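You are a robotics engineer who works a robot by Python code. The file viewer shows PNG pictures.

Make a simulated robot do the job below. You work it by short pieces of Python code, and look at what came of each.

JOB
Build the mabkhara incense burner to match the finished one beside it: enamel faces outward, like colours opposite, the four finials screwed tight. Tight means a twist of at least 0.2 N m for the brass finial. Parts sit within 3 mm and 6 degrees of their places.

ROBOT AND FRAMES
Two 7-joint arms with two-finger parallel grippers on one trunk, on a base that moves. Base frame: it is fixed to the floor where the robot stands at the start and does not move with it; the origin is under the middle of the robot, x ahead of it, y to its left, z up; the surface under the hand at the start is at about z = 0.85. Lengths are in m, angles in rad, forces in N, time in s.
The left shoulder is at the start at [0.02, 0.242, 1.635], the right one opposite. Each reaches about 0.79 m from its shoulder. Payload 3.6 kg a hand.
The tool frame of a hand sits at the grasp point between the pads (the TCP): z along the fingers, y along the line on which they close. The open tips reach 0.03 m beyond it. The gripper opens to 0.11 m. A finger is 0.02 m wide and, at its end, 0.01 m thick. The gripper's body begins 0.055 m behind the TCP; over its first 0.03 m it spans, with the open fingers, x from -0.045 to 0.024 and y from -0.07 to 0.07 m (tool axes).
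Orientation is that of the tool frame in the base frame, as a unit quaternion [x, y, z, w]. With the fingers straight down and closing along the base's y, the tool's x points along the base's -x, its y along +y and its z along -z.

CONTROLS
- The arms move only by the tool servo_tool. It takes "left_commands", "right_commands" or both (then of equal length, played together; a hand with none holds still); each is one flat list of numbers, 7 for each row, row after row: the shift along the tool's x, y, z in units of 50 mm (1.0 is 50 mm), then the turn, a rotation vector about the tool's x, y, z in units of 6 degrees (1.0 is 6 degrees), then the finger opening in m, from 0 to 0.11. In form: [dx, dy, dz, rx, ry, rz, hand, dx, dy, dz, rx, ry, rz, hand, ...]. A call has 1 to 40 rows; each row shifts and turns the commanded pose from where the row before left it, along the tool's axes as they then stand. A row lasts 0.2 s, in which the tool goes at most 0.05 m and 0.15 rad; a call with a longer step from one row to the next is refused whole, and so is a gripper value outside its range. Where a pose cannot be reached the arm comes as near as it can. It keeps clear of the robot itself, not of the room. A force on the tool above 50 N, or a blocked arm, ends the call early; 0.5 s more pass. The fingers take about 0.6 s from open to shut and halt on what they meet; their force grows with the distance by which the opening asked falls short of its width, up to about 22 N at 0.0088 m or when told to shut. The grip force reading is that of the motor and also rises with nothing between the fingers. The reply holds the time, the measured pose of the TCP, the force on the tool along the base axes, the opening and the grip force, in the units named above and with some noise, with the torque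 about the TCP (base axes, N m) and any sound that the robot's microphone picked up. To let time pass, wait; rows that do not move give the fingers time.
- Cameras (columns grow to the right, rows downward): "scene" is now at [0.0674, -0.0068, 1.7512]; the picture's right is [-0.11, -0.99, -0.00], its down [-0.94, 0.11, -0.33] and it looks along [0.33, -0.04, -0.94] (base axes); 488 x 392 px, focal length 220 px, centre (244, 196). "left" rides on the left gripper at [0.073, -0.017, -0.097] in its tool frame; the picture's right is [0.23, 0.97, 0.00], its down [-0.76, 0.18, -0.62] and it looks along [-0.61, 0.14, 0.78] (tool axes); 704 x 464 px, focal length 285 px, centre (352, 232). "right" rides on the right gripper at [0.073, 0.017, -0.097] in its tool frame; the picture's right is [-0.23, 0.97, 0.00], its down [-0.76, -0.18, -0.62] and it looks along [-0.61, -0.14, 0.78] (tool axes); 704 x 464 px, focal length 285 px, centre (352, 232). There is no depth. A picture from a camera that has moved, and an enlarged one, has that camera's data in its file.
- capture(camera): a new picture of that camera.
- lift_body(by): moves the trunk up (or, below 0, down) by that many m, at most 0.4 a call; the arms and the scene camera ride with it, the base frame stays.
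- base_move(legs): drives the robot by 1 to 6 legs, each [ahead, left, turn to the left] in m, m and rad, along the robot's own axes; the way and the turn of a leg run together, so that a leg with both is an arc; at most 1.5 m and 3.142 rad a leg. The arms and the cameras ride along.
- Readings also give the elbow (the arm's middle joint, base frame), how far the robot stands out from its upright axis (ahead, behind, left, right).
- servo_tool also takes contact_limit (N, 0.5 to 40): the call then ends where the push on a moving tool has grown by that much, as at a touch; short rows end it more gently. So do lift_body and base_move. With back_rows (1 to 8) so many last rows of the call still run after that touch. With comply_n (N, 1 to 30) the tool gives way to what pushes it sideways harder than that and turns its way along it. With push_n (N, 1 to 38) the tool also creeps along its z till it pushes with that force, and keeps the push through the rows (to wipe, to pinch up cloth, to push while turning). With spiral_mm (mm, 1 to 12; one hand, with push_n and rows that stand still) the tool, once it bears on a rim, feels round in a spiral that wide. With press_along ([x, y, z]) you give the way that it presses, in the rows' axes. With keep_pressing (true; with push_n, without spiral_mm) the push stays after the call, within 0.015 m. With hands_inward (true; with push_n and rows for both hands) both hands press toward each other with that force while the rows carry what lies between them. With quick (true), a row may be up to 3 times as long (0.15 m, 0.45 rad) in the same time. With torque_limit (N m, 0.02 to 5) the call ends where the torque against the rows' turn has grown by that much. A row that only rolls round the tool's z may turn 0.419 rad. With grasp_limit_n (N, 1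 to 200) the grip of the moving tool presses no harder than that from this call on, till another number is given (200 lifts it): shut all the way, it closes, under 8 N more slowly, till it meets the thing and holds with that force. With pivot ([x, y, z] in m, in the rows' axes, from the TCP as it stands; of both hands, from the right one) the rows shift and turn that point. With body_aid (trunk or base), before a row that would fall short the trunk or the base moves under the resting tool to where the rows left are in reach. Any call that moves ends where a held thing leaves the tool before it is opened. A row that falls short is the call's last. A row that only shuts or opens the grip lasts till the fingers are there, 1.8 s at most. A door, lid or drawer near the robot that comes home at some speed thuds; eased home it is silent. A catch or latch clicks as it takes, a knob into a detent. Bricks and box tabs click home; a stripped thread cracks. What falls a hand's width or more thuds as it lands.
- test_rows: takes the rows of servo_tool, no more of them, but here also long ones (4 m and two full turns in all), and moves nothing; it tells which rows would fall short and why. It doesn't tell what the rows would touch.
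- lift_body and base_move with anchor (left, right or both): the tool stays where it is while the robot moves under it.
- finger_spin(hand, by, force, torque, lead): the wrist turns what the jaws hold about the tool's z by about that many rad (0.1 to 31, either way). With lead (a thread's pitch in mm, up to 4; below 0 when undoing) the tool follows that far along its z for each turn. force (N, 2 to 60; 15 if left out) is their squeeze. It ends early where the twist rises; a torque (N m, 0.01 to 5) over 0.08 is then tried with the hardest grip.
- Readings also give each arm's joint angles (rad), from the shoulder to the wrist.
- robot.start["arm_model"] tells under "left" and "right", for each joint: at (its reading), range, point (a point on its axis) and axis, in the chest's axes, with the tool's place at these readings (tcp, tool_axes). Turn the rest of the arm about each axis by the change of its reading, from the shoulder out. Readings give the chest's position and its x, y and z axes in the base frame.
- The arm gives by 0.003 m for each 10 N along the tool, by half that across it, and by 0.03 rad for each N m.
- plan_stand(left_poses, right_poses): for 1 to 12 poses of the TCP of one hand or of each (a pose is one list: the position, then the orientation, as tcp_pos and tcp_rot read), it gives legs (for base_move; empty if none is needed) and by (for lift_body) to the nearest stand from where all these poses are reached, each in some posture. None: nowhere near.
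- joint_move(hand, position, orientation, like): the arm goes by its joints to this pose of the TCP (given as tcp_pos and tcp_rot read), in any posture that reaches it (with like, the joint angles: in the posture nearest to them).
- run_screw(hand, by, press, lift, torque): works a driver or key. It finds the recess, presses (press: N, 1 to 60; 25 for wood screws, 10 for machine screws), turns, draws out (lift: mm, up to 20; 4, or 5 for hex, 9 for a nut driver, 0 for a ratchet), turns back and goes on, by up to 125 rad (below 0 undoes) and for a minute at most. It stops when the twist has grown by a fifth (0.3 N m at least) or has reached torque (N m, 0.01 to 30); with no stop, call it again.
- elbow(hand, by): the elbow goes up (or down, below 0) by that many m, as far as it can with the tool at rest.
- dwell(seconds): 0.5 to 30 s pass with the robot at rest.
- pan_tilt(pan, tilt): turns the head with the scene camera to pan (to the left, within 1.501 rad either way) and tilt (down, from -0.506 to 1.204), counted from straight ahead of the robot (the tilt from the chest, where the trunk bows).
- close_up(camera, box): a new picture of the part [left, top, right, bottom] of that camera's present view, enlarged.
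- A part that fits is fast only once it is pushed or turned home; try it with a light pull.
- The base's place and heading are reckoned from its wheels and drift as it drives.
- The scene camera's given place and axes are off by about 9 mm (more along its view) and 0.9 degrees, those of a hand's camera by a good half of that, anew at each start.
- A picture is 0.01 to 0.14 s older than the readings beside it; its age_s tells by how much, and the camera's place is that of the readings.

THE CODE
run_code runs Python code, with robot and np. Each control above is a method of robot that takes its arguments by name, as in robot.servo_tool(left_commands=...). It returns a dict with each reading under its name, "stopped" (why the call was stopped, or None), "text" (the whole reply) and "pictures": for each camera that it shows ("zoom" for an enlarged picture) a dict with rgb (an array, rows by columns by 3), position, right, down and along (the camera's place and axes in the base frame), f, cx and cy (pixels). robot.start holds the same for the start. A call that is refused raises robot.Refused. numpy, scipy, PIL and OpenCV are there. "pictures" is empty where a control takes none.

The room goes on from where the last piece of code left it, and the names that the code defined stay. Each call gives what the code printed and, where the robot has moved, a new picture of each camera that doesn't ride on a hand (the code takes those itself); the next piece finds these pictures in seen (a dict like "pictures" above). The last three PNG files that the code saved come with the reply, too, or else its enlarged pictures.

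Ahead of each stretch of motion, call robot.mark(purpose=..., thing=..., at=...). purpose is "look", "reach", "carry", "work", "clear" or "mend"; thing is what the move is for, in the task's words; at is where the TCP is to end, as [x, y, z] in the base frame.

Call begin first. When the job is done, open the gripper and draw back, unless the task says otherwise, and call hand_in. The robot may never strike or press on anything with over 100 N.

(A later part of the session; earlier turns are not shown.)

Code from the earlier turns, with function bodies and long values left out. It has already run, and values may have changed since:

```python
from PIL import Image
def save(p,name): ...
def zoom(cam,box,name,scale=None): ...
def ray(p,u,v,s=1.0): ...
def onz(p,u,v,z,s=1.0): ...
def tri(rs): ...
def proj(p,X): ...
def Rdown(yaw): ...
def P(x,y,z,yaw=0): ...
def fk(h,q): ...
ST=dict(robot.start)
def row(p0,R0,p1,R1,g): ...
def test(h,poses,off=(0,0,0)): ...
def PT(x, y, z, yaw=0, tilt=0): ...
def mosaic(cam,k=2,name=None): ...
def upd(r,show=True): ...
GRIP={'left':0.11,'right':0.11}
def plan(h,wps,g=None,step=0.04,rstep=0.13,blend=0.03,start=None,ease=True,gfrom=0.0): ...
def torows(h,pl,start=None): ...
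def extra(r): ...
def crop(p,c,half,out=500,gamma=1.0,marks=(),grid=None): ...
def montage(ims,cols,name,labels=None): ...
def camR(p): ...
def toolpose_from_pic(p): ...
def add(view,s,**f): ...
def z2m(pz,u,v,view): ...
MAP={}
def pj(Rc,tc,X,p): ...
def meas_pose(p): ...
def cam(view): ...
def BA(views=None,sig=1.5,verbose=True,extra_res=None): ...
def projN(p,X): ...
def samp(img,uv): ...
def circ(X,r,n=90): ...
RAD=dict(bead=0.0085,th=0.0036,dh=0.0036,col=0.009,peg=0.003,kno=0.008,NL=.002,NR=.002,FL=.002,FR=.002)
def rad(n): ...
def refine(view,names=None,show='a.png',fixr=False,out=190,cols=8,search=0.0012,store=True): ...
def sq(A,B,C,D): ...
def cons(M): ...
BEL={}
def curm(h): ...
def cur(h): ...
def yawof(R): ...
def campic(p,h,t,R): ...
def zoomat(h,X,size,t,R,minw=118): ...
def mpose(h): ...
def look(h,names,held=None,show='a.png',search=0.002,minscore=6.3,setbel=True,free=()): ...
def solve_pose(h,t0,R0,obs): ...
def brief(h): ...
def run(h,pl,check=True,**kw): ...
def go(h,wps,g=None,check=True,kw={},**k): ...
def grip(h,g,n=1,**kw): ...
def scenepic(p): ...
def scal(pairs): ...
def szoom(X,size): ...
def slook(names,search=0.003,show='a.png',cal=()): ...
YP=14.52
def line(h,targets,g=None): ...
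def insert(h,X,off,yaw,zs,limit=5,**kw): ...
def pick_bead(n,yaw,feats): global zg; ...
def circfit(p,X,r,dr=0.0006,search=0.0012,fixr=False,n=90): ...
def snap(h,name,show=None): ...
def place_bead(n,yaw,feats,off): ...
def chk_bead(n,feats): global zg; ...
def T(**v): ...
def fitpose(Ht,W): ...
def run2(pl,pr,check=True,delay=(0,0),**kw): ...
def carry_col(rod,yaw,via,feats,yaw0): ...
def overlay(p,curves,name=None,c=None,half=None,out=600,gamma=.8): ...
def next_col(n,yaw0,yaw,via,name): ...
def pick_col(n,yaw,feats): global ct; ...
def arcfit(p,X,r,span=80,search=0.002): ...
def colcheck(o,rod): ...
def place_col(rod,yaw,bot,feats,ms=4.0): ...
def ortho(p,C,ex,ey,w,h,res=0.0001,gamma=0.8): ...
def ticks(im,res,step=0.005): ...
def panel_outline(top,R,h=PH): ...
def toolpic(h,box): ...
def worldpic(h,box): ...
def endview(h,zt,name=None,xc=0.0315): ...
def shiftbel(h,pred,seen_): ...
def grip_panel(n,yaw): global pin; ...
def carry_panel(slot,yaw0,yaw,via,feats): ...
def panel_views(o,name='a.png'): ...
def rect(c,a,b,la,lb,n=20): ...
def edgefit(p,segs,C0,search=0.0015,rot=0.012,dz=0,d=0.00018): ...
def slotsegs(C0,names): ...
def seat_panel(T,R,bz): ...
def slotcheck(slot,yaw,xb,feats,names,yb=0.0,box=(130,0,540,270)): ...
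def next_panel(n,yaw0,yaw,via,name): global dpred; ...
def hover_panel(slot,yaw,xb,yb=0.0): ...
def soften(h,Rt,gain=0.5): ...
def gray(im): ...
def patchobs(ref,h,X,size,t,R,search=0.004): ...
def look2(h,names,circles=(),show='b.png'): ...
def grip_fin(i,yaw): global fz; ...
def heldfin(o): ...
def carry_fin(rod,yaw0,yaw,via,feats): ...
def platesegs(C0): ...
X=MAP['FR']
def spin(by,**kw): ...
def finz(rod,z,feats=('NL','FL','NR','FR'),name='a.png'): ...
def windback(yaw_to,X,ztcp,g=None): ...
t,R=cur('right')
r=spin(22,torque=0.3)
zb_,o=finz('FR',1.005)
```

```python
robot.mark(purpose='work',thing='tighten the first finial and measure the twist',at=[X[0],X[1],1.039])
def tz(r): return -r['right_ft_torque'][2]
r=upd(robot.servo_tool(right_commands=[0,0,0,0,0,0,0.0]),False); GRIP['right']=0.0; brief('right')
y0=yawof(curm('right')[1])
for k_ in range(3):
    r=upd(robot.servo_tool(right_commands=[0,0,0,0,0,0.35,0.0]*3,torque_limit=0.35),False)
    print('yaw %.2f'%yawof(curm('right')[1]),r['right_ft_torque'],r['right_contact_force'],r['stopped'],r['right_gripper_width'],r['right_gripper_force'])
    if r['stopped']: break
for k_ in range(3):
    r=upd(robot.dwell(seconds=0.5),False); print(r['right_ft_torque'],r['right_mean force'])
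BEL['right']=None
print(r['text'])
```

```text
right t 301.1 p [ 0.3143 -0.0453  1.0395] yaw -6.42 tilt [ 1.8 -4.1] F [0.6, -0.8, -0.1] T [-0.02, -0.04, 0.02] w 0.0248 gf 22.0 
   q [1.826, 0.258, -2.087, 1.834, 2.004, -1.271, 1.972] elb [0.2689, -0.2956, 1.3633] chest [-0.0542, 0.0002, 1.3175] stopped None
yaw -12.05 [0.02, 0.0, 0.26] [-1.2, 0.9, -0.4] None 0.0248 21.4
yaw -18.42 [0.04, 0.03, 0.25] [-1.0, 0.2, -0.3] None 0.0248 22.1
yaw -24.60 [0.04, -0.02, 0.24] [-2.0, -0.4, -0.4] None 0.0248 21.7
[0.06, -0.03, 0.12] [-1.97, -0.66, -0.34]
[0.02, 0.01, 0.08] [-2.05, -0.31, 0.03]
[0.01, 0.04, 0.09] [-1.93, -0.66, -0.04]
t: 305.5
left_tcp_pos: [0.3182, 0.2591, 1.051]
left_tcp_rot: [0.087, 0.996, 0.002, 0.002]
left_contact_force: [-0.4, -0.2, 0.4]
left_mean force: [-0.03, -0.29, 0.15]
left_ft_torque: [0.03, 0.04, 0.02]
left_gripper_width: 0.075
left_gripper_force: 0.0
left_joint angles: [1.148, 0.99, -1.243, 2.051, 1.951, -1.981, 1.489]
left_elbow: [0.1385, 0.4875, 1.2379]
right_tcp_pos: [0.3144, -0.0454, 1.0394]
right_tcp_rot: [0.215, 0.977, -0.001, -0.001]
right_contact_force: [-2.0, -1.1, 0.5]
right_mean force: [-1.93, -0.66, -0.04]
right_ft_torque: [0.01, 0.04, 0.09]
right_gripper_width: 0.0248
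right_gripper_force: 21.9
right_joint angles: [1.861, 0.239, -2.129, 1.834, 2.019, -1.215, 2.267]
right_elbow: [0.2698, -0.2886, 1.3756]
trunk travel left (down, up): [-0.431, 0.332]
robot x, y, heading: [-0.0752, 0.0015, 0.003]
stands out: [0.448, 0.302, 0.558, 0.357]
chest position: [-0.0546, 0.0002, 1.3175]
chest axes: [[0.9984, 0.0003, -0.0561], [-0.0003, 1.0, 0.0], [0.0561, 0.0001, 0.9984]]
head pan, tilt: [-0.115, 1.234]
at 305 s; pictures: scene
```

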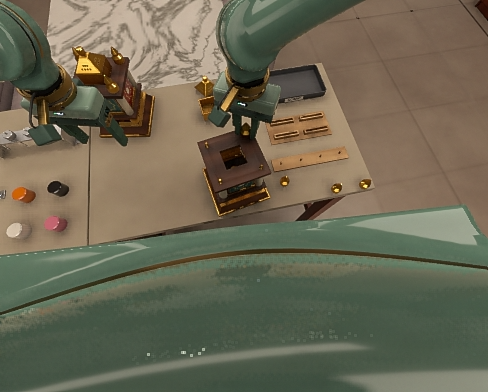

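```python
def next_fin(i,yaw,via,name):
    p0,R0=cur('right'); f=MAP['fin%d'%i]; y0=yawof(R0)
    robot.mark(purpose='reach',thing=name,at=[f[0],f[1],0.886])
    go('right',[P(p0[0],p0[1],1.09,y0)]+via+[P(f[0],f[1],1.0,yaw),P(f[0],f[1],0.935,yaw)],g=0.044,step=0.04,rstep=0.14,blend=0.02)
    o=look('right',['fin%d'%i,'tip%d'%i],show=None,search=0.004,minscore=4.5); assert len(o['obs'])>=1
    soften('right',Rdown(np.radians(yaw)))
    go('right',[P(f[0],f[1],0.886,yaw)],step=0.02)
    o=look('right',['fin%d'%i,'tip%d'%i,'spe%d'%i],show='c.png',search=0.004,minscore=4.5); assert len(o['obs'])>=1
    d=o['R'].inv().apply(f-o['t']); print('finial in tool',d*1000); assert np.abs(d[:2]).max()<0.004 and 0.0185<d[2]<0.024
p0,_=cur('right')
robot.mark(purpose='clear',thing='first finial',at=[p0[0],p0[1],1.09])
grip('right',0.044)
next_fin(1,YP+90,[P(0.265,-0.15,1.085,70)],'second finial')
zs2=zoom('scene',[195,120,285,210],'a.png',2.5)
```

```text
right t 306.0 p [ 0.3162 -0.044   1.0399] yaw -25.29 tilt [-2.   0.4] F [-0.1, 0.4, 0.9] T [-0.03, -0.01, 0.0] w 0.0438 gf 0.1 
   q [1.864, 0.239, -2.129, 1.833, 2.023, -1.215, 2.274] elb [0.2698, -0.2886, 1.3756] chest [-0.0544, 0.0003, 1.3175] stopped None
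  >> left_mean force: [0.16, 0.24, 0.11]
  >> right_mean force: [-0.72, -0.11, -0.49]
  >> right joints allow a turn about the tool's z of: [1.047, -5.585]
   meas-target mm [1.8 1.4 0.5] rows 1
right t 310.6 p [ 0.2481 -0.148   0.9334] yaw 104.22 tilt [ 0.4 -2.8] F [-0.2, 1.1, -0.4] T [0.0, 0.0, -0.01] w 0.0438 gf 0.1 
   q [1.398, 0.649, -2.002, 2.075, 1.503, -1.401, 0.14] elb [0.2196, -0.4092, 1.245] chest [-0.0546, 0.0001, 1.3175] stopped None
  >> right joints allow a turn about the tool's z of: [2.793, -3.142]
   meas-target mm [-0.4  2.  -1.6] rows 21
loc [ 0.2494 -0.1477  0.9335] yaw 104.26 tilt [ 0.6529 -2.4797] | vs meas mm [0.7855 0.4769 0.1233] mrad [ 0.1785 -0.1414  0.0324]
    vs belief mm [ 0.9444  2.2238 -1.521 ] mrad [-2.4782 -0.6586 -4.5754]
    res px {'fin1': [0.0, 0.0], 'tip1': [-0.1, 0.0]}
right t 311.8 p [ 0.2485 -0.153   0.8882] yaw 104.22 tilt [ 1.6 -1.2] F [0.5, -0.1, 0.4] T [0.02, 0.02, 0.0] w 0.0438 gf 0.0 
   q [1.29, 0.63, -2.018, 1.972, 1.388, -1.326, 0.091] elb [0.2127, -0.4046, 1.2147] chest [-0.0544, 0.0002, 1.3175] stopped None
  >> right joints allow a turn about the tool's z of: [2.967, -3.142]
   meas-target mm [ 0.  -3.   2.2] rows 4
loc [ 0.2481 -0.1525  0.888 ] yaw 104.23 tilt [ 1.4483 -0.8503] | vs meas mm [0.0599 0.8174 0.0852] mrad [ 0.5174 -0.1939  0.0042]
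    res px {'fin1': [-0.1, 0.3], 'tip1': [0.1, -0.2], 'spe1': [0.0, -0.1]}
finial in tool [-2.39   -0.9741 23.1265]
at 312 s; pictures: scene, c.png, a.png
```

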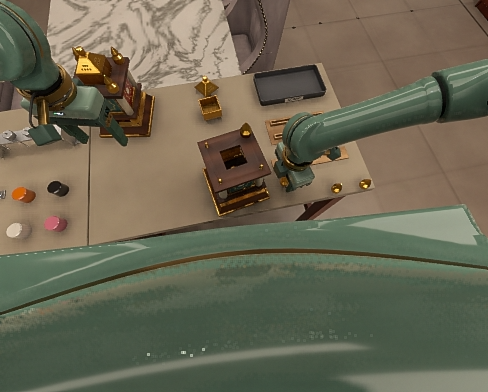

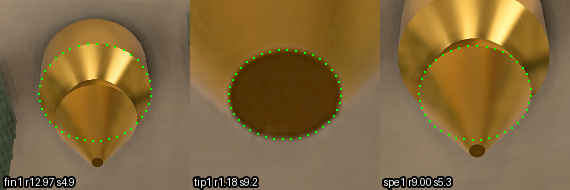

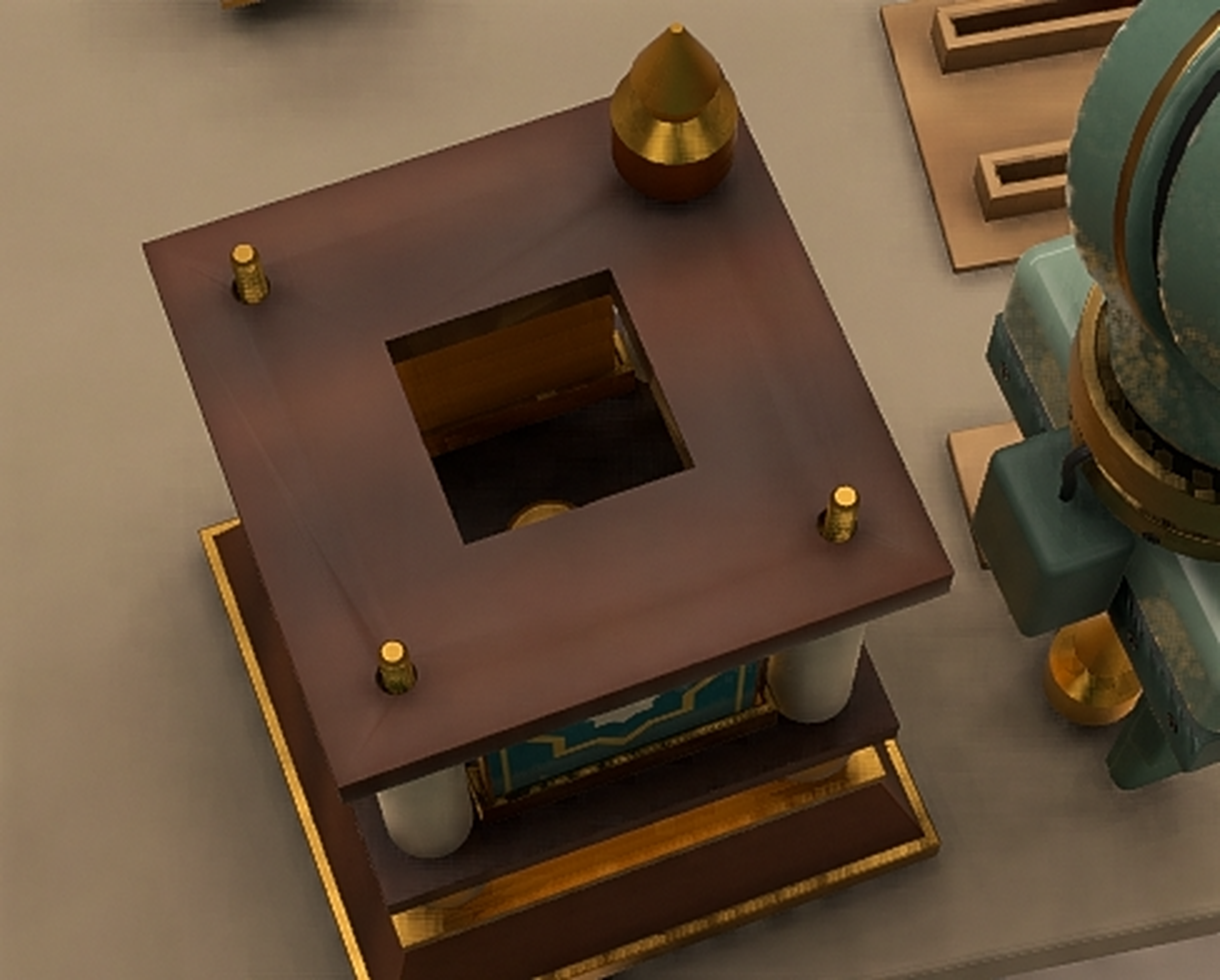

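```python
def addfin(rod,z=1.0055):
    MAP['fin'+rod]=np.array([MAP[rod][0],MAP[rod][1],z+0.015]); MAP['tip'+rod]=np.array([MAP[rod][0],MAP[rod][1],z+0.041])
addfin('FR')
def grip_fin(i,gain=0.8):
    global fz
    f=MAP['fin%d'%i]; t,R=cur('right'); d=R.inv().apply(f-t); tt=t+R.apply([d[0]*gain,d[1]*gain,(d[2]-0.0211)*gain])
    run('right',[(tt,R,GRIP['right']),(tt,R,0.0)],False)
    assert 0.022<ST['right_gripper_width']<0.028
    BEL['right']=None; t0,R0,_=mpose('right'); BEL['right']=(t0,R0); fz=t0[2]-f[2]; print('fz',fz)
def heldfin2():
    """height and offset of the held finial from its two rings (the radius gives the distance)"""
    F=Rdown(0); out={}
    for n,dz,r in (('fin',0,0.0129),('tip',-0.026,0.00118)):
        X=F.apply([0,0,fz+dz]); p=campic(zoomat('right',X,r*1.5+0.004,np.zeros(3),F),'right',np.zeros(3),F)
        Y,rr,sc=circfit(p,X,r,dr=r*0.04,search=0.003); out[n]=F.inv().apply(Y)
    return out
grip_fin(1)
o=carry_fin('FL',YP+90,225,[P(0.255,-0.14,1.1,150)],['NL','NR','finFR','tipFR'])
s,tp=heldfin(o)
Image.fromarray(o['pic']['rgb']).save('a.png')
```

```text
right t 312.4 p [ 0.2478 -0.1506  0.887 ] yaw 104.22 tilt [ 1.6 -1.2] F [-0.6, 0.7, 0.8] T [0.01, -0.03, -0.01] w 0.0246 gf 21.8 
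   q [1.286, 0.621, -2.016, 1.962, 1.388, -1.325, 0.089] elb [0.2125, -0.4038, 1.2162] chest [-0.0545, 0.0003, 1.3175] stopped None
  >> right joints allow a turn about the tool's z of: [2.967, -3.142]
   meas-target mm [-0.6 -0.2  0.6] rows 2
fz 0.021554097408484463
right t 316.6 p [0.2923 0.0459 1.0683] yaw -134.97 tilt [2.2 5.2] F [0.0, -0.1, -0.3] T [-0.03, 0.0, 0.0] w 0.0246 gf 22.5 
   q [1.518, 0.098, -1.639, 1.707, 2.021, -1.819, -1.74] elb [0.2734, -0.2408, 1.2812] chest [-0.0543, 0.0003, 1.3175] stopped None
  >> right joints allow a turn about the tool's z of: [5.585, -1.396]
   meas-target mm [-0.4  1.1 -0.9] rows 19
loc [0.2929 0.0463 1.0685] yaw -134.86 tilt [1.886  4.8041] | vs meas mm [ 0.8797  0.287  -0.2705] mrad [ 0.3931 -0.1388  2.1569]
    vs belief mm [ 0.2182  1.4987 -0.701 ] mrad [ 4.8019 -1.8917  2.3779]
    res px {'finFR': [-0.1, -0.1], 'tipFR': [0.1, 0.0]}
    held fin [-0.2909 -0.0245 21.5541] r 13.04
    held tip [-0.372  -0.1164 -4.4459] r 1.22
shoulder [-0.2909 -0.0245 21.5541] tip [-0.372  -0.1164 -4.4459]
at 317 s; pictures: scene, b.png, a.png
```

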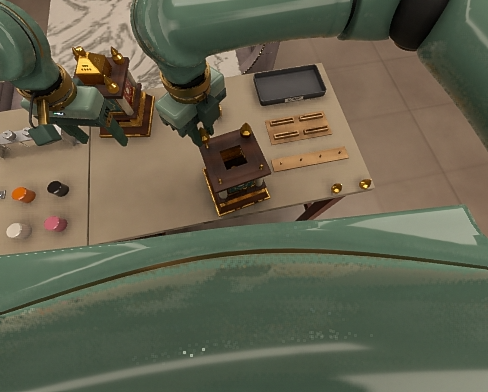

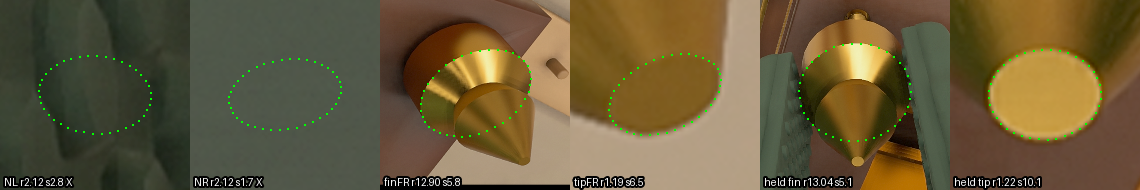

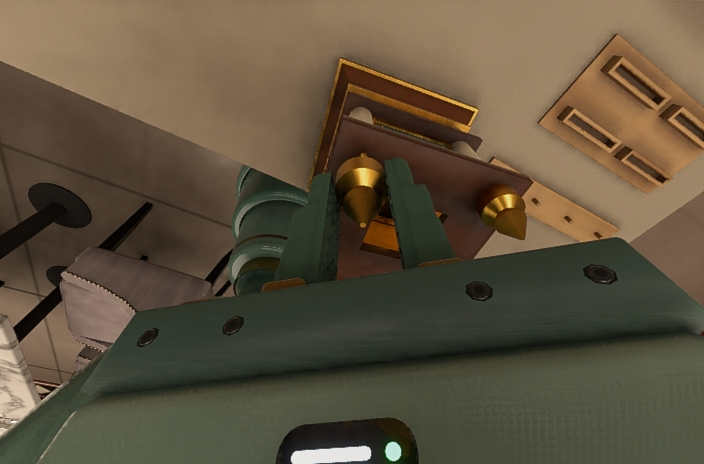

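```python
def gainbel(h,T,R,gp=0.8,gr=0.5):
    t,Rb=BEL[h]; t=t.copy(); t[:2]=T[:2]+(t[:2]-T[:2])*gp; BEL[h]=(t,Rb); soften(h,R,gr)
def rodoverlay(o,rod,name='a.png'):
    X=MAP[rod]; p=campic(zoomat('right',X-[0,0,0.008],0.014,o['t'],o['R']),'right',o['t'],o['R'])
    overlay(p,[circ(X-[0,0,d],0.003,30) for d in (0.007,0.0137)],name,half=170,out=500,gamma=.6)
def set_fin(rod,yaw,off,feats):
    X=MAP[rod]; R=Rdown(np.radians(yaw)); zb=fz+0.015; zh=X[2]+zb; Tt=X-R.apply([off[0],off[1],0])
    gainbel('right',Tt,R)
    run('right',line('right',[([Tt[0],Tt[1],zh+0.008],R),([Tt[0],Tt[1],zh+0.004],R)]))
    o=look('right',feats,show='b.png',search=0.003,minscore=4.5)
    e=o['t']+o['R'].apply([off[0],off[1],zb])-X; print('bottom - tip',e*1000)
    gainbel('right',Tt,R,0.7)
    run('right',line('right',[([Tt[0],Tt[1],zh-d],R) for d in list(np.arange(-0.002,0.0035,0.0012))+[0.005,0.0065,0.008,0.0095]]),contact_limit=3)
    o=look('right',feats,show='b.png',search=0.003,minscore=4.5)
    e=o['t']+o['R'].apply([off[0],off[1],zb])-X; print('bottom - tip',e*1000); return e,o
def start_fin(rod,e,turn=3.6,gain=0.7):
    X=MAP[rod]; robot.mark(purpose='work',thing='screw the finial on',at=[X[0],X[1],1.042])
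    t,Rb=cur('right'); d=Rb.inv().apply([-e[0]*gain,-e[1]*gain,0])/0.05
    rows=[d[0],d[1],0,0,0,0,0.0]; n=int(round((turn-0.3)/0.3))
    for a in [0.15]+[0.3]*n+[0.15]: rows+=[0,0,0,0,0,a/np.radians(6),0.0]
    tx=robot.test_rows(right_commands=rows)['text']; assert 'every row' in tx,tx
    r=upd(robot.servo_tool(right_commands=rows,push_n=5,torque_limit=0.15),False); BEL['right']=None; brief('right'); extra(r)
    print('depth mm',(X[2]+fz+0.015-ST['right_tcp_pos'][2])*1000)
rodoverlay(o,'FL','c.png')
e,o=set_fin('FL',225,[-0.0003,0],['NL','NR','finFR','tipFR'])
if e[2]<-0.0005 and np.linalg.norm(e[:2])<0.0015:
    start_fin('FL',e)
    o=look('right',['NL','NR','finFR','tipFR'],held={'fin':([0,0,fz],0.0129),'tip':([0,0,fz-0.026],0.00118)},show='b.png',search=0.003,minscore=4.8)
    print('bottom - tip',(o['t']+o['R'].apply([0,0,fz+0.015])-MAP['FL'])*1000)
```

```text
right t 317.3 p [0.2938 0.0452 1.0592] yaw -135.08 tilt [2.2 5.2] F [-0.1, 0.0, -1.5] T [-0.03, 0.0, 0.03] w 0.0246 gf 22.1 
   q [1.497, 0.101, -1.648, 1.702, 1.995, -1.808, -1.749] elb [0.2747, -0.2435, 1.2732] chest [-0.0544, 0.0004, 1.3175] stopped None
  >> right joints allow a turn about the tool's z of: [5.585, -1.396]
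   meas-target mm [ 0.9  0.2 -0. ] rows 2
loc [0.2935 0.0449 1.0593] yaw -135.01 tilt [2.0361 4.3451] | vs meas mm [0.2665 0.205  0.2297] mrad [ 0.1962 -0.5021  0.7081]
    vs belief mm [ 0.6127 -0.157   0.1236] mrad [ 4.3453 -2.0357 -0.2092]
    res px {'finFR': [-0.0, -0.4], 'tipFR': [0.0, 0.3]}
bottom - tip [0.6871 0.0019 4.1226]
right t 318.9 p [0.2918 0.0454 1.0555] yaw -135.08 tilt [ 1.5 -3.7] F [-0.3, 0.3, -1.3] T [0.03, -0.02, -0.02] w 0.0246 gf 22.0 
   q [1.491, 0.094, -1.653, 1.693, 1.99, -1.808, -1.751] elb [0.2736, -0.2422, 1.2757] chest [-0.0544, 0.0004, 1.3175] stopped stopped in row 5 (right hand): the force on the tool changed by as much as was asked; the commanded pose now lies on the row's line, as far along as the tool got
  >> right joints allow a turn about the tool's z of: [5.585, -1.396]
  >> stopped in row 5 (right hand): the force on the tool changed by as much as was asked; the commanded pose now lies on the row's line, as far along as the tool got
   meas-target mm [-1.1  0.4  9.8] rows 9
loc [0.2932 0.0462 1.0545] yaw -134.95 tilt [ 1.6554 -1.6281] | vs meas mm [ 0.6435  1.188  -1.0227] mrad [1.0084 0.0508 2.1264]
    res px {'finFR': [-0.1, -0.1]}
bottom - tip [ 0.3814  1.1163 -0.6677]
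right t 322.1 p [0.2932 0.044  1.0464] yaw 18.42 tilt [0. 0.] F [0.2, -0.4, 4.9] T [0.01, 0.07, 0.04] w 0.0246 gf 21.9 
   q [1.895, -0.044, -2.115, 1.691, 2.136, -1.176, 1.588] elb [0.2671, -0.2011, 1.3862] chest [-0.0545, 0.0001, 1.3175] stopped None
  >> right joints allow a turn about the tool's z of: [2.094, -4.887]
depth mm 8.816822853580097
loc [0.2938 0.0452 1.0451] yaw 18.65 tilt [0.096  0.0894] | vs meas mm [ 1.0596  1.1394 -0.3088] mrad [-0.0246 -0.1268  2.9961]
    res px {'finFR': [-0.1, 0.1], 'tipFR': [0.2, -0.1]}
    held fin [-0.1705 -0.0219 21.5541] r 13.01
    held tip [-0.2914 -0.0074 -4.4459] r 1.21
bottom - tip [  1.1625   0.3835 -10.0771]
at 322 s; pictures: scene, c.png, b.png
```

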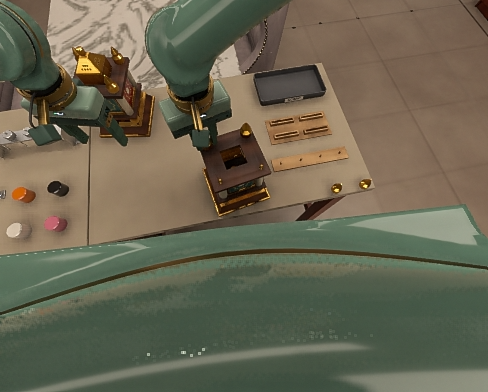

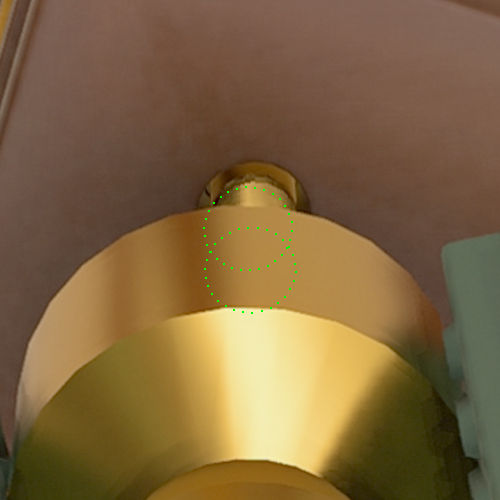

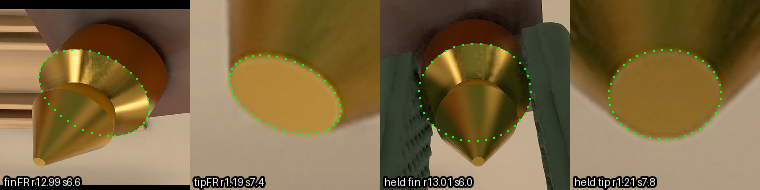

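```python
r=spin(31,torque=0.3)
zb_,o=finz('FL',1.0055,feats=('NL','NR','finFR','tipFR'))
zs2=zoom('scene',[195,120,285,210],'c.png',2.5)
```

```text
right t 385.7 p [0.2924 0.0433 1.0423] yaw -82.94 tilt [-12.   10.6] F [-0.7, -0.5, -0.5] T [-0.03, -0.01, 0.01] w 0.0387 gf 0.2 
   q [2.143, -0.251, -2.407, 1.686, 2.47, -0.782, 3.007] elb [0.2355, -0.1452, 1.4472] chest [-0.0543, 0.0004, 1.3173] stopped None
  >> left_mean force: [-0.02, 0.07, -0.25]
  >> right_mean force: [-0.16, -0.29, -0.42]
  >> fingers rolled: 20.595
  >> strokes: 8
loc [0.2928 0.043  1.0414] yaw -82.94 tilt [-11.738   10.2046] | vs meas mm [0. 0. 0.] mrad [0. 0. 0.]
    res px {}
  r 1.21 s 7.1 bottom z 1.0083  side miss mm [ 0.06 -0.  ]
  r 13.00 s 6.1 bottom z 1.0089  side miss mm [ 0.07 -0.  ]
  TCP - rod mm [ 0.1333 -1.8056 22.7226]
at 386 s; pictures: scene, b.png, a.png, c.png
```

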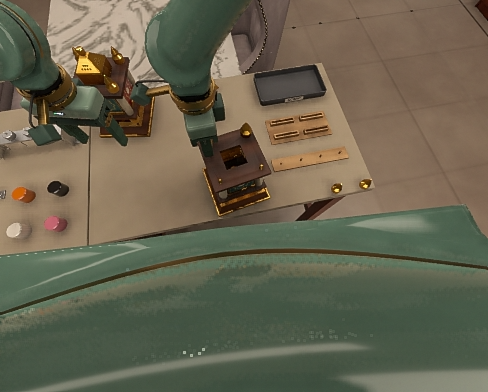

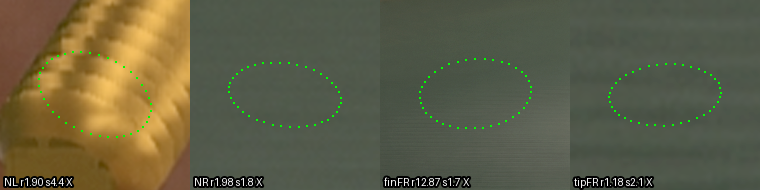

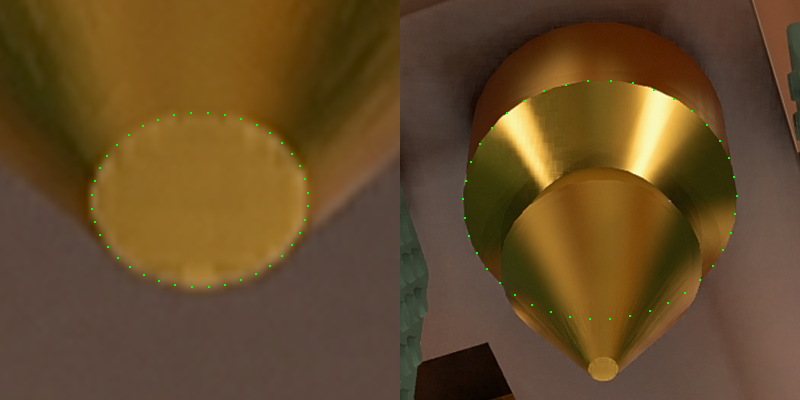

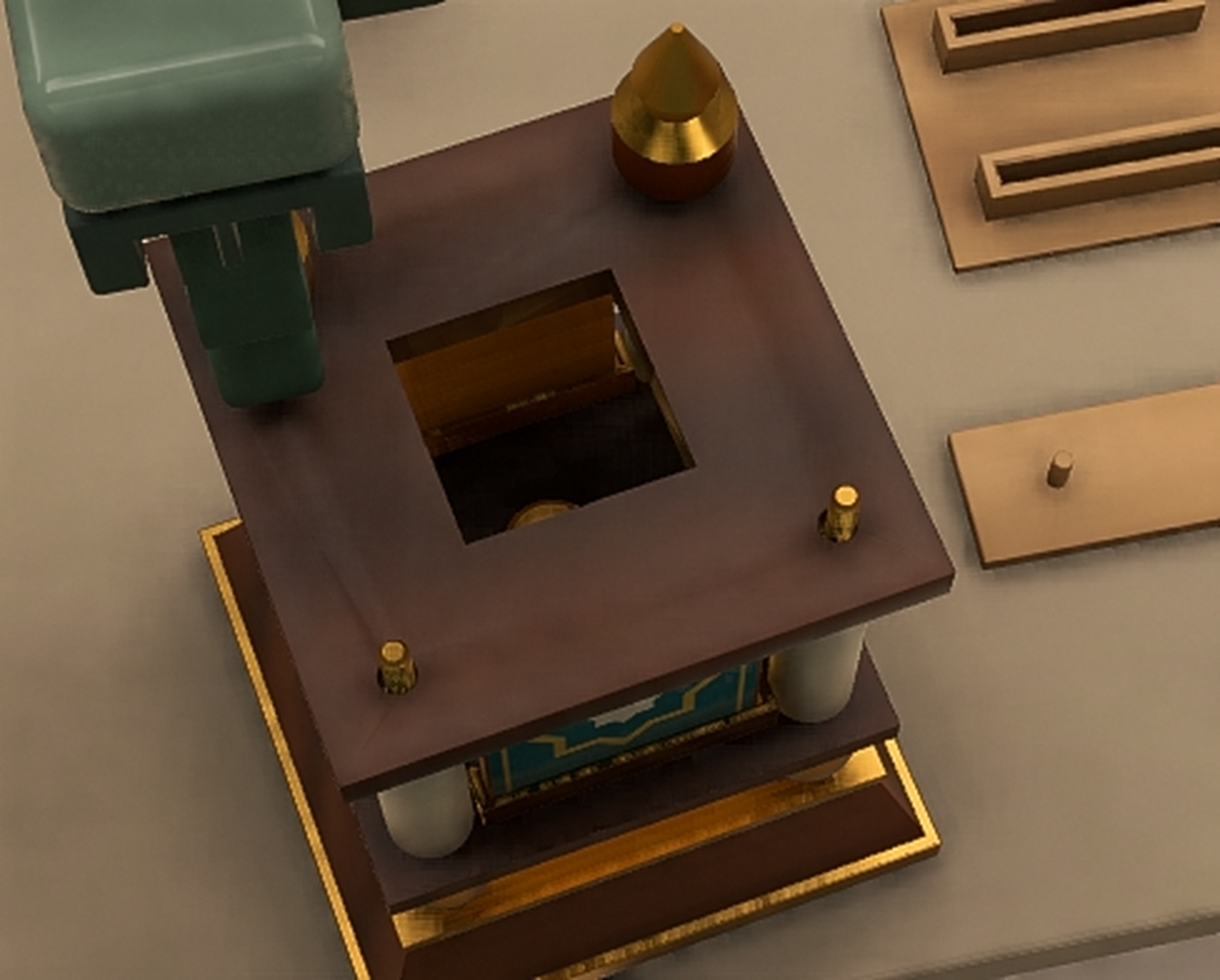

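```python
def fin_in_tool(zbot,zt=None):
    """xy of a standing finial in the tool frame, from the tool's height over it"""
    t0,R0,_=mpose('right'); F=Rdown(0); zs_=t0[2]-(zbot+0.015); out=[]
    for dz,r in ((0,0.0129),(-0.026,0.00118)):
        X=F.apply([0,0,zs_+dz]); p=campic(zoomat('right',X,r*1.5+0.005,np.zeros(3),F),'right',np.zeros(3),F)
        Y,rr,sc=circfit(p,X,r,dr=r*0.04,search=0.004); out.append(F.inv().apply(Y)); print('   ring',out[-1]*1000,'r %.2f s %.1f'%(rr*1000,sc))
    return np.array(out),t0,R0
BEL['right']=None
ringsv,t0,R0=fin_in_tool(1.0062)
Xf=t0+R0.apply(ringsv[0]); print('finial at',Xf)
BEL['right']=(t0,R0); soften('right',Rdown(np.radians(-82.9)),0.6)
windback(215,Xf,1.042,0.036)
ringsv,t0,R0=fin_in_tool(1.0062)
```

```text
ring [ 0.1043  0.0846 20.1853] r 12.92 s 6.1
   ring [ 0.3262 -0.1997 -5.8147] r 1.21 s 7.2
finial at [0.2926 0.0433 1.0212]
right t 389.0 p [0.2923 0.0439 1.0422] yaw -144.98 tilt [-0.5  8.2] F [0.7, 0.3, 0.2] T [0.01, -0.01, 0.02] w 0.0358 gf 0.0 
   q [1.456, 0.103, -1.658, 1.695, 1.944, -1.785, -1.592] elb [0.2742, -0.2457, 1.2617] chest [-0.0557, 0.0003, 1.3181] stopped None
  >> right joints allow a turn about the tool's z of: [5.411, -1.571]
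   ring [ 0.2332  0.5573 21.0124] r 12.92 s 5.5
   ring [ 0.3877  0.3806 -4.9876] r 1.20 s 8.5
at 389 s; pictures: scene, 1381_zoom.png, 1385_zoom.png, 1386_zoom.png
```

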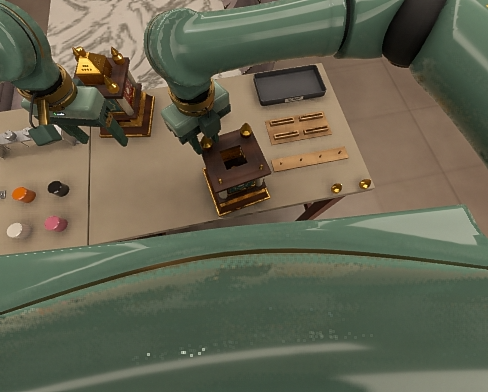

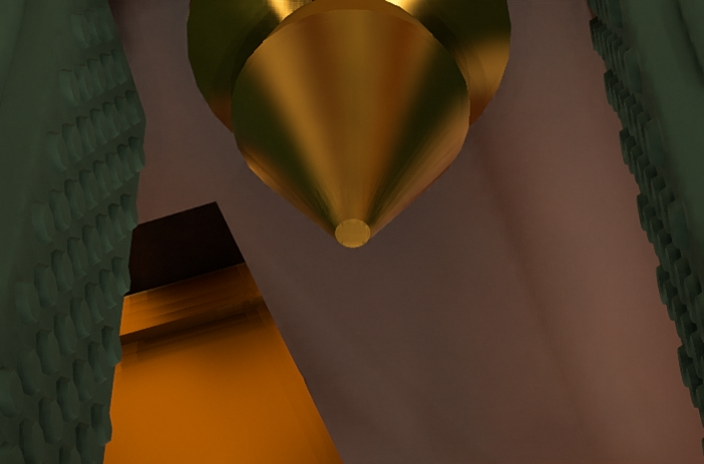

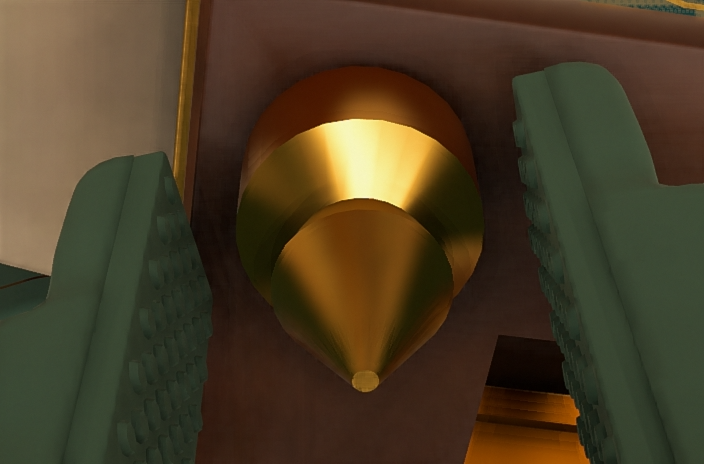

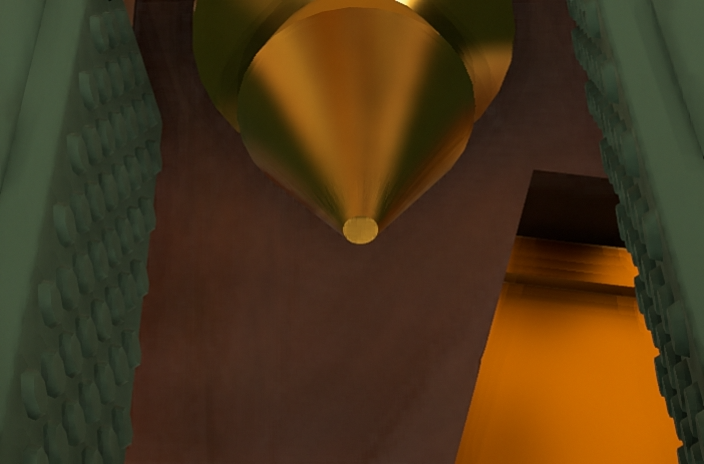

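```python
robot.mark(purpose='work',thing='screw the far left finial tight',at=[0.2927,0.0448,1.0415])
def stroke(turn,tl=0.2,rate=0.3,close=True):
    rows=[0,0,0,0,0,0,0.0] if close else []
    n=int(round(turn/rate))
    for i in range(n): rows+=[0,0,rate/(2*np.pi)*0.001/0.05,0,0,rate/np.radians(6),0.0]
    tx=robot.test_rows(right_commands=rows)['text']; assert 'every row' in tx,tx
    y0=yawof(curm('right')[1]); q0=ST['right_joint angles'][6]
    r=upd(robot.servo_tool(right_commands=rows,torque_limit=tl),False); BEL['right']=None; GRIP['right']=0.0; brief('right'); extra(r)
    print('rolled',ST['right_joint angles'][6]-q0); return r
r=stroke(4.5)
```

```text
right t 392.7 p [0.293  0.0439 1.0412] yaw 71.86 tilt [0.4 2.8] F [1.2, -0.8, -1.4] T [0.04, -0.04, -0.08] w 0.0246 gf 22.1 
   q [1.735, 0.031, -1.958, 1.689, 2.032, -1.389, 0.764] elb [0.2781, -0.2242, 1.3384] chest [-0.0554, 0.0002, 1.3181] stopped stopped in row 10 (right hand): the torque grew by the amount asked; the commanded pose is now the measured one
  >> right joints allow a turn about the tool's z of: [2.967, -4.014]
  >> stopped in row 10 (right hand): the torque grew by the amount asked; the commanded pose is now the measured one
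rolled 2.356
at 393 s; pictures: scene
```

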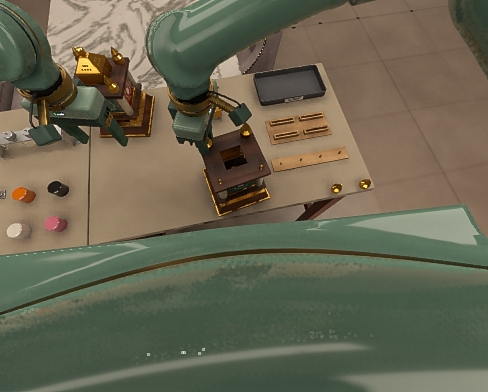

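```python
r=upd(robot.servo_tool(right_commands=[0,0,0,0,0,0.35,0.0]*3),False); BEL['right']=None; brief('right'); extra(r)
```

```text
right t 393.6 p [0.293  0.0439 1.0412] yaw 66.49 tilt [1.7 1.1] F [1.9, -0.7, 0.6] T [-0.01, -0.03, 0.24] w 0.0246 gf 22.3 
   q [1.747, 0.026, -1.97, 1.689, 2.037, -1.374, 0.853] elb [0.276, -0.2208, 1.3431] chest [-0.0554, 0.0004, 1.3181] stopped None
  >> right joints allow a turn about the tool's z of: [2.793, -4.189]
at 394 s; pictures: scene
```

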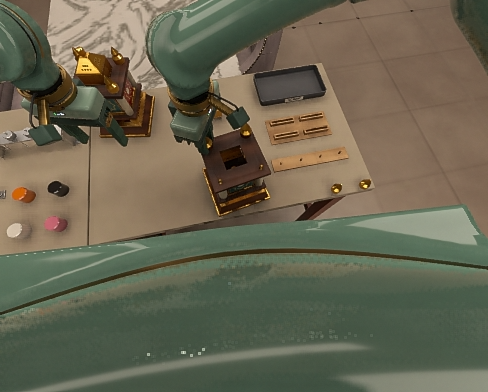

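```python
addfin('FL')
print({k:np.round(v,4) for k,v in MAP.items() if k[:3] in('fin','tip','spe') or k in('NL','NR','FL','FR')})
p=snap('right','R_fl2','a.png')
for rod in ('NL','NR'):
    X=MAP[rod]
    t,R=cur('right'); y0=yawof(R)
    poses=[P(t[0],t[1],1.10,y0),P(X[0],X[1],1.10,150),P(X[0],X[1],1.05,225)]+[P(X[0],X[1],1.045,y) for y in (270,300,270,225,180,135,90,60,30,0,-30,-60,-90)]
    try: print(rod,test('right',poses))
    except Exception as e: print(rod,e)
```

```text
{'FR': array([ 0.3158, -0.0443,  1.0187]), 'NL': array([0.2036, 0.0217, 1.0186]), 'NR': array([ 0.2267, -0.0674,  1.0187]), 'FL': array([0.2927, 0.0448, 1.0187]), 'fin1': array([ 0.2485, -0.15  ,  0.8649]), 'fin2': array([ 0.2504, -0.2131,  0.8649]), 'fin3': array([ 0.2114, -0.2913,  0.8649]), 'fin4': array([ 0.2152, -0.3751,  0.8649]), 'tip1': array([ 0.2485, -0.15  ,  0.8909]), 'spe1': array([ 0.2485, -0.15  ,  0.8759]), 'tip2': array([ 0.2504, -0.2131,  0.8909]), 'spe2': array([ 0.2504, -0.2131,  0.8759]), 'tip3': array([ 0.2114, -0.2913,  0.8909]), 'spe3': array([ 0.2114, -0.2913,  0.8759]), 'tip4': array([ 0.2152, -0.3751,  0.8909]), 'spe4': array([ 0.2152, -0.3751,  0.8759]), 'finFR': array([ 0.3158, -0.0443,  1.0205]), 'tipFR': array([ 0.3158, -0.0443,  1.0465]), 'finFL': array([0.2927, 0.0448, 1.0205]), 'tipFL': array([0.2927, 0.0448, 1.0465])}
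NL {'stopped': None, 'text': "right hand would fall short: row 13, 14, 15, 16 (row 13: the arm would meet the robot's body; short by 0.0 m and 0.419 rad; another posture of the arm reaches the last pose; with body_aid the robot looks for a place from which the rows are in reach)", 'right hand would fall short': "row 13, 14, 15, 16 (row 13: the arm would meet the robot's body; short by 0.0 m and 0.419 rad; another posture of the arm reaches the last pose; with body_aid the robot looks for a place from which the rows are in reach)", 'pictures': {}}
NR {'stopped': None, 'text': 'right hand would fall short: row 16 (row 16: joint 3, 7 at its end (1 is at the shoulder); short by 0.002 m and 0.332 rad; another posture of the arm reaches the last pose; with body_aid the robot looks for a place from which the rows are in reach)', 'right hand would fall short': 'row 16 (row 16: joint 3, 7 at its end (1 is at the shoulder); short by 0.002 m and 0.332 rad; another posture of the arm reaches the last pose; with body_aid the robot looks for a place from which the rows are in reach)', 'pictures': {}}
at 394 s; pictures: scene, a.png
```

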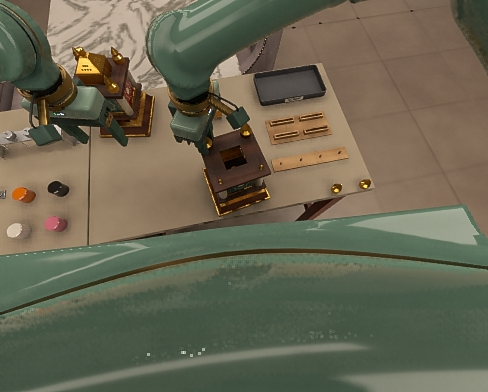

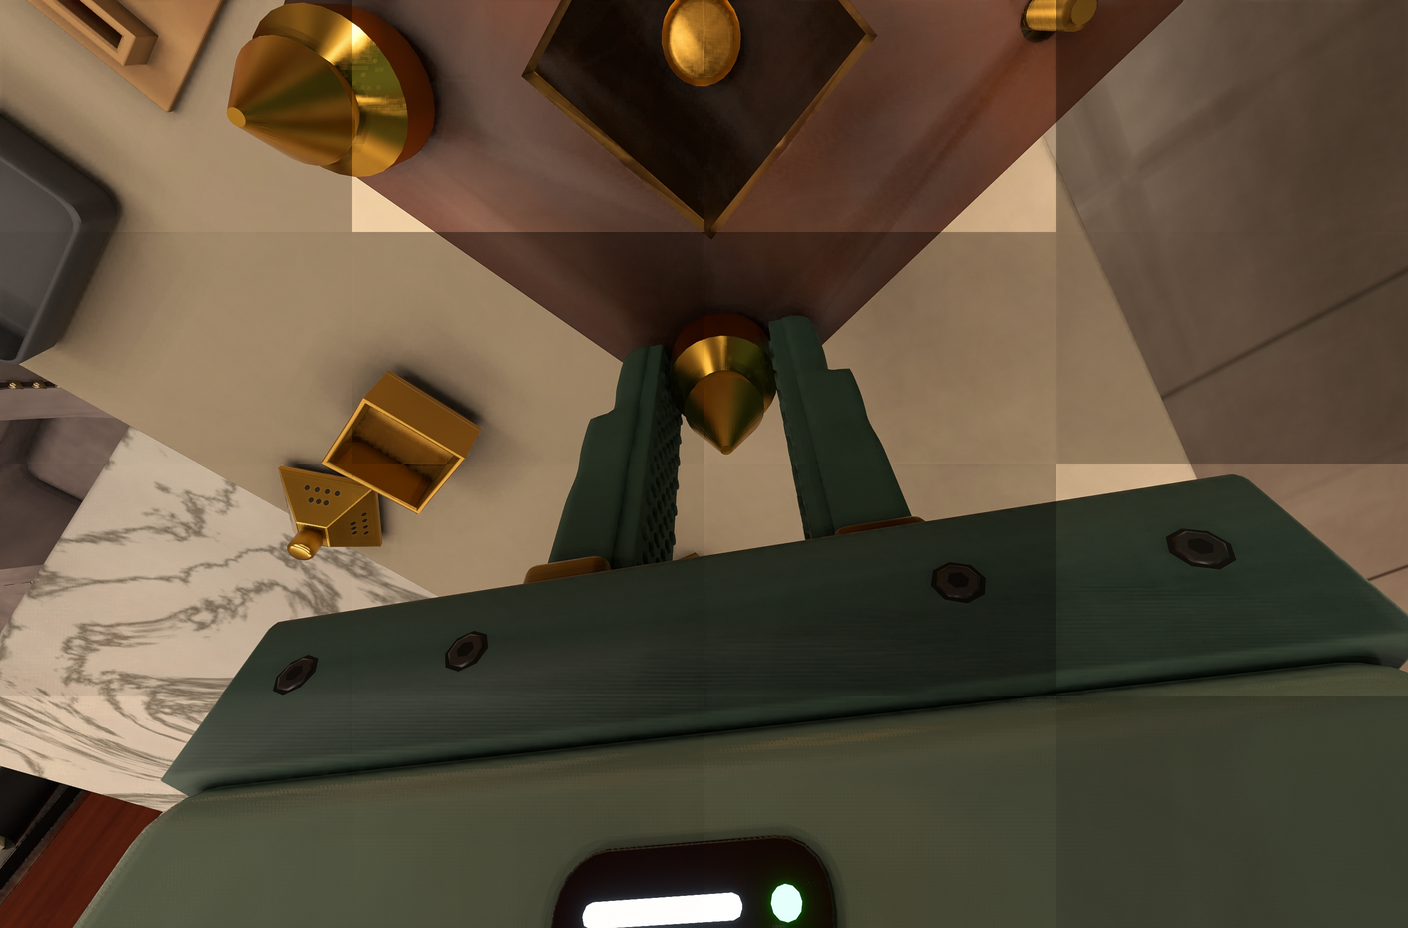

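```python
robot.mark(purpose='clear',thing='far left finial',at=[0.293,0.044,1.09])
grip('right',0.044)
next_fin(3,160,[P(0.25,-0.15,1.095,115)],'third finial')
```

```text
right t 394.2 p [0.2912 0.0447 1.0418] yaw 65.92 tilt [0.6 2.8] F [-0.2, -0.7, 0.5] T [-0.01, -0.02, -0.01] w 0.0438 gf 0.1 
   q [1.749, 0.024, -1.97, 1.691, 2.039, -1.372, 0.862] elb [0.2779, -0.2214, 1.3426] chest [-0.0559, 0.0006, 1.3181] stopped None
  >> left_mean force: [-0.06, 0.36, 0.0]
  >> right_mean force: [1.23, -0.54, -0.59]
  >> right joints allow a turn about the tool's z of: [2.793, -4.189]
   meas-target mm [-1.8  0.8  0.6] rows 1
right t 397.9 p [ 0.2077 -0.2888  0.9331] yaw 159.61 tilt [3.  5.6] F [0.4, 1.0, 0.8] T [0.02, 0.02, -0.01] w 0.0438 gf 0.1 
   q [1.333, 1.176, -2.005, 2.239, 1.365, -1.312, -1.196] elb [0.1, -0.5202, 1.2673] chest [-0.0559, 0.0002, 1.3181] stopped None
  >> right joints allow a turn about the tool's z of: [4.189, -1.745]
   meas-target mm [-3.7  2.5 -1.9] rows 16
loc [ 0.2084 -0.2899  0.9329] yaw 159.73 tilt [2.264  4.4886] | vs meas mm [ 0.6396 -0.1594 -0.2887] mrad [0.0128 0.0095 0.0091]
    res px {'fin3': [0.0, 0.1], 'tip3': [-0.0, -0.1]}
right t 399.1 p [ 0.2096 -0.2915  0.8879] yaw 159.61 tilt [2.7 3.6] F [0.2, -0.3, -0.4] T [0.01, 0.01, 0.01] w 0.0438 gf 0.1 
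   q [1.225, 1.105, -2.016, 2.112, 1.248, -1.199, -1.218] elb [0.1104, -0.5098, 1.2437] chest [-0.0558, 0.0003, 1.3181] stopped None
  >> right joints allow a turn about the tool's z of: [4.189, -1.92]
   meas-target mm [-1.8 -0.2  1.9] rows 4
loc [ 0.2103 -0.2911  0.8867] yaw 159.70 tilt [3.4739 3.0456] | vs meas mm [ 0.942   0.8631 -0.127 ] mrad [-0.1332 -0.0473  0.0276]
    vs belief mm [-1.1246  0.1406  0.6999] mrad [ 3.0546 -3.466  -5.2035]
    res px {'fin3': [0.0, -0.1], 'tip3': [-0.1, -0.0], 'spe3': [0.0, 0.1]}
finial in tool [ 1.0555 -0.1697 21.8031]
at 399 s; pictures: scene, c.png
```

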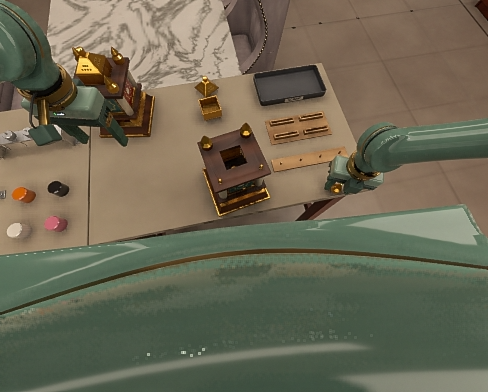

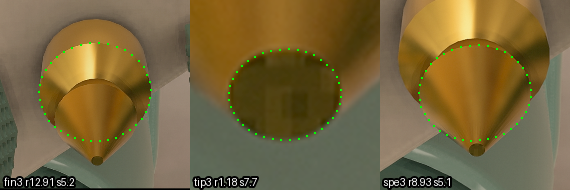

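```python
grip_fin(3)
FE=['NL','NR','finFR','tipFR','finFL','tipFL']
RAD.update({k:RAD['fin3'] for k in('finFR','finFL','finNL','finNR')}); RAD.update({k:RAD['tip3'] for k in('tipFR','tipFL','tipNL','tipNR')})
o=carry_fin('NL',160,240,[P(0.21,-0.21,1.085,185),P(0.205,-0.10,1.105,210)],FE)
heldfin(o)
```

```text
right t 400.0 p [ 0.2122 -0.291   0.8865] yaw 159.72 tilt [ 2.  -0.4] F [0.4, 0.2, 1.3] T [0.01, 0.0, -0.01] w 0.0248 gf 22.1 
   q [1.225, 1.101, -2.014, 2.107, 1.255, -1.203, -1.22] elb [0.1098, -0.5108, 1.2439] chest [-0.056, 0.0001, 1.3181] stopped None
  >> right joints allow a turn about the tool's z of: [4.189, -1.92]
   meas-target mm [1.1 0.3 0.4] rows 2
fz 0.021317593276440228
Traceback (most recent call last):
  File "code107", line 3, in <module>
    RAD.update({k:RAD['fin3'] for k in('finFR','finFL','finNL','finNR')}); RAD.update({k:RAD['tip3'] for k in('tipFR','tipFL','tipNL','tipNR')})
                  ~~~^^^^^^^^
KeyError: 'fin3'
at 400 s; pictures: scene
```

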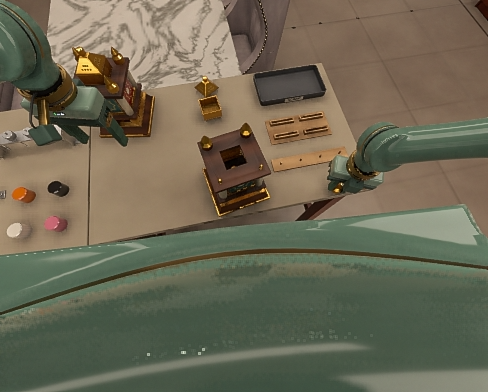

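```python
print(RAD)
o=carry_fin('NL',160,240,[P(0.21,-0.21,1.085,185),P(0.205,-0.10,1.105,210)],FE)
heldfin(o)
```

```text
{'bead': 0.009, 'th': 0.00395, 'dh': 0.00395, 'col': 0.00853, 'peg': 0.003, 'kno': 0.008, 'NL': 0.002, 'NR': 0.002, 'FL': 0.002, 'FR': 0.002, 'fin': 0.0129, 'spe': 0.00895, 'tip': 0.00118}
right t 403.4 p [0.2042 0.0222 1.0693] yaw -119.74 tilt [-2.7  0.7] F [-0.6, -0.3, -0.3] T [0.02, -0.02, 0.03] w 0.0249 gf 22.1 
   q [1.611, 0.131, -1.744, 2.054, 2.0, -1.707, -1.742] elb [0.2796, -0.2544, 1.3051] chest [-0.0536, 0.0009, 1.3146] stopped None
  >> right joints allow a turn about the tool's z of: [3.665, -1.396]
   meas-target mm [0.6 0.5 0.4] rows 15
loc [0.2044 0.0234 1.0696] yaw -119.41 tilt [-4.3157 -0.1901] | vs meas mm [0.6711 1.0573 0.7077] mrad [-0.7424  0.3505  5.7715]
    vs belief mm [0.8071 1.687  0.6315] mrad [-0.1679  4.3167 10.2828]
    res px {'NR': [-0.1, 0.3], 'finFR': [0.1, -0.0], 'tipFR': [-0.1, -0.2]}
    held fin [-0.0994  0.0395 21.3176] r 12.94
    held tip [-0.0695 -0.0552 -4.6824] r 1.19
shoulder [-0.0994  0.0395 21.3176] tip [-0.0695 -0.0552 -4.6824]
at 403 s; pictures: scene, b.png
```

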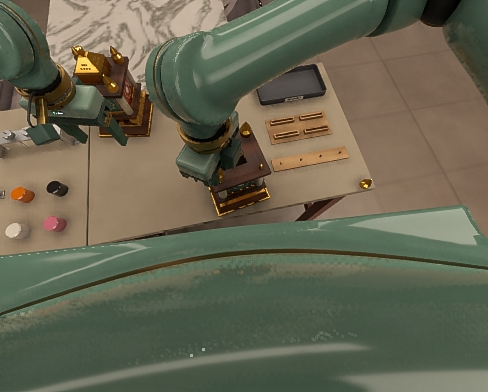

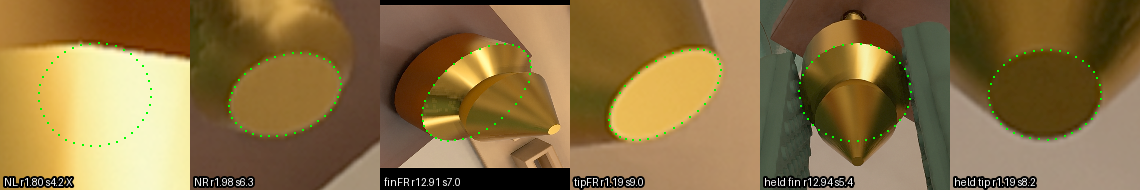

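```python
p=snap('right','R_nl1','a.png')
```

```text
at 403 s; pictures: a.png
```

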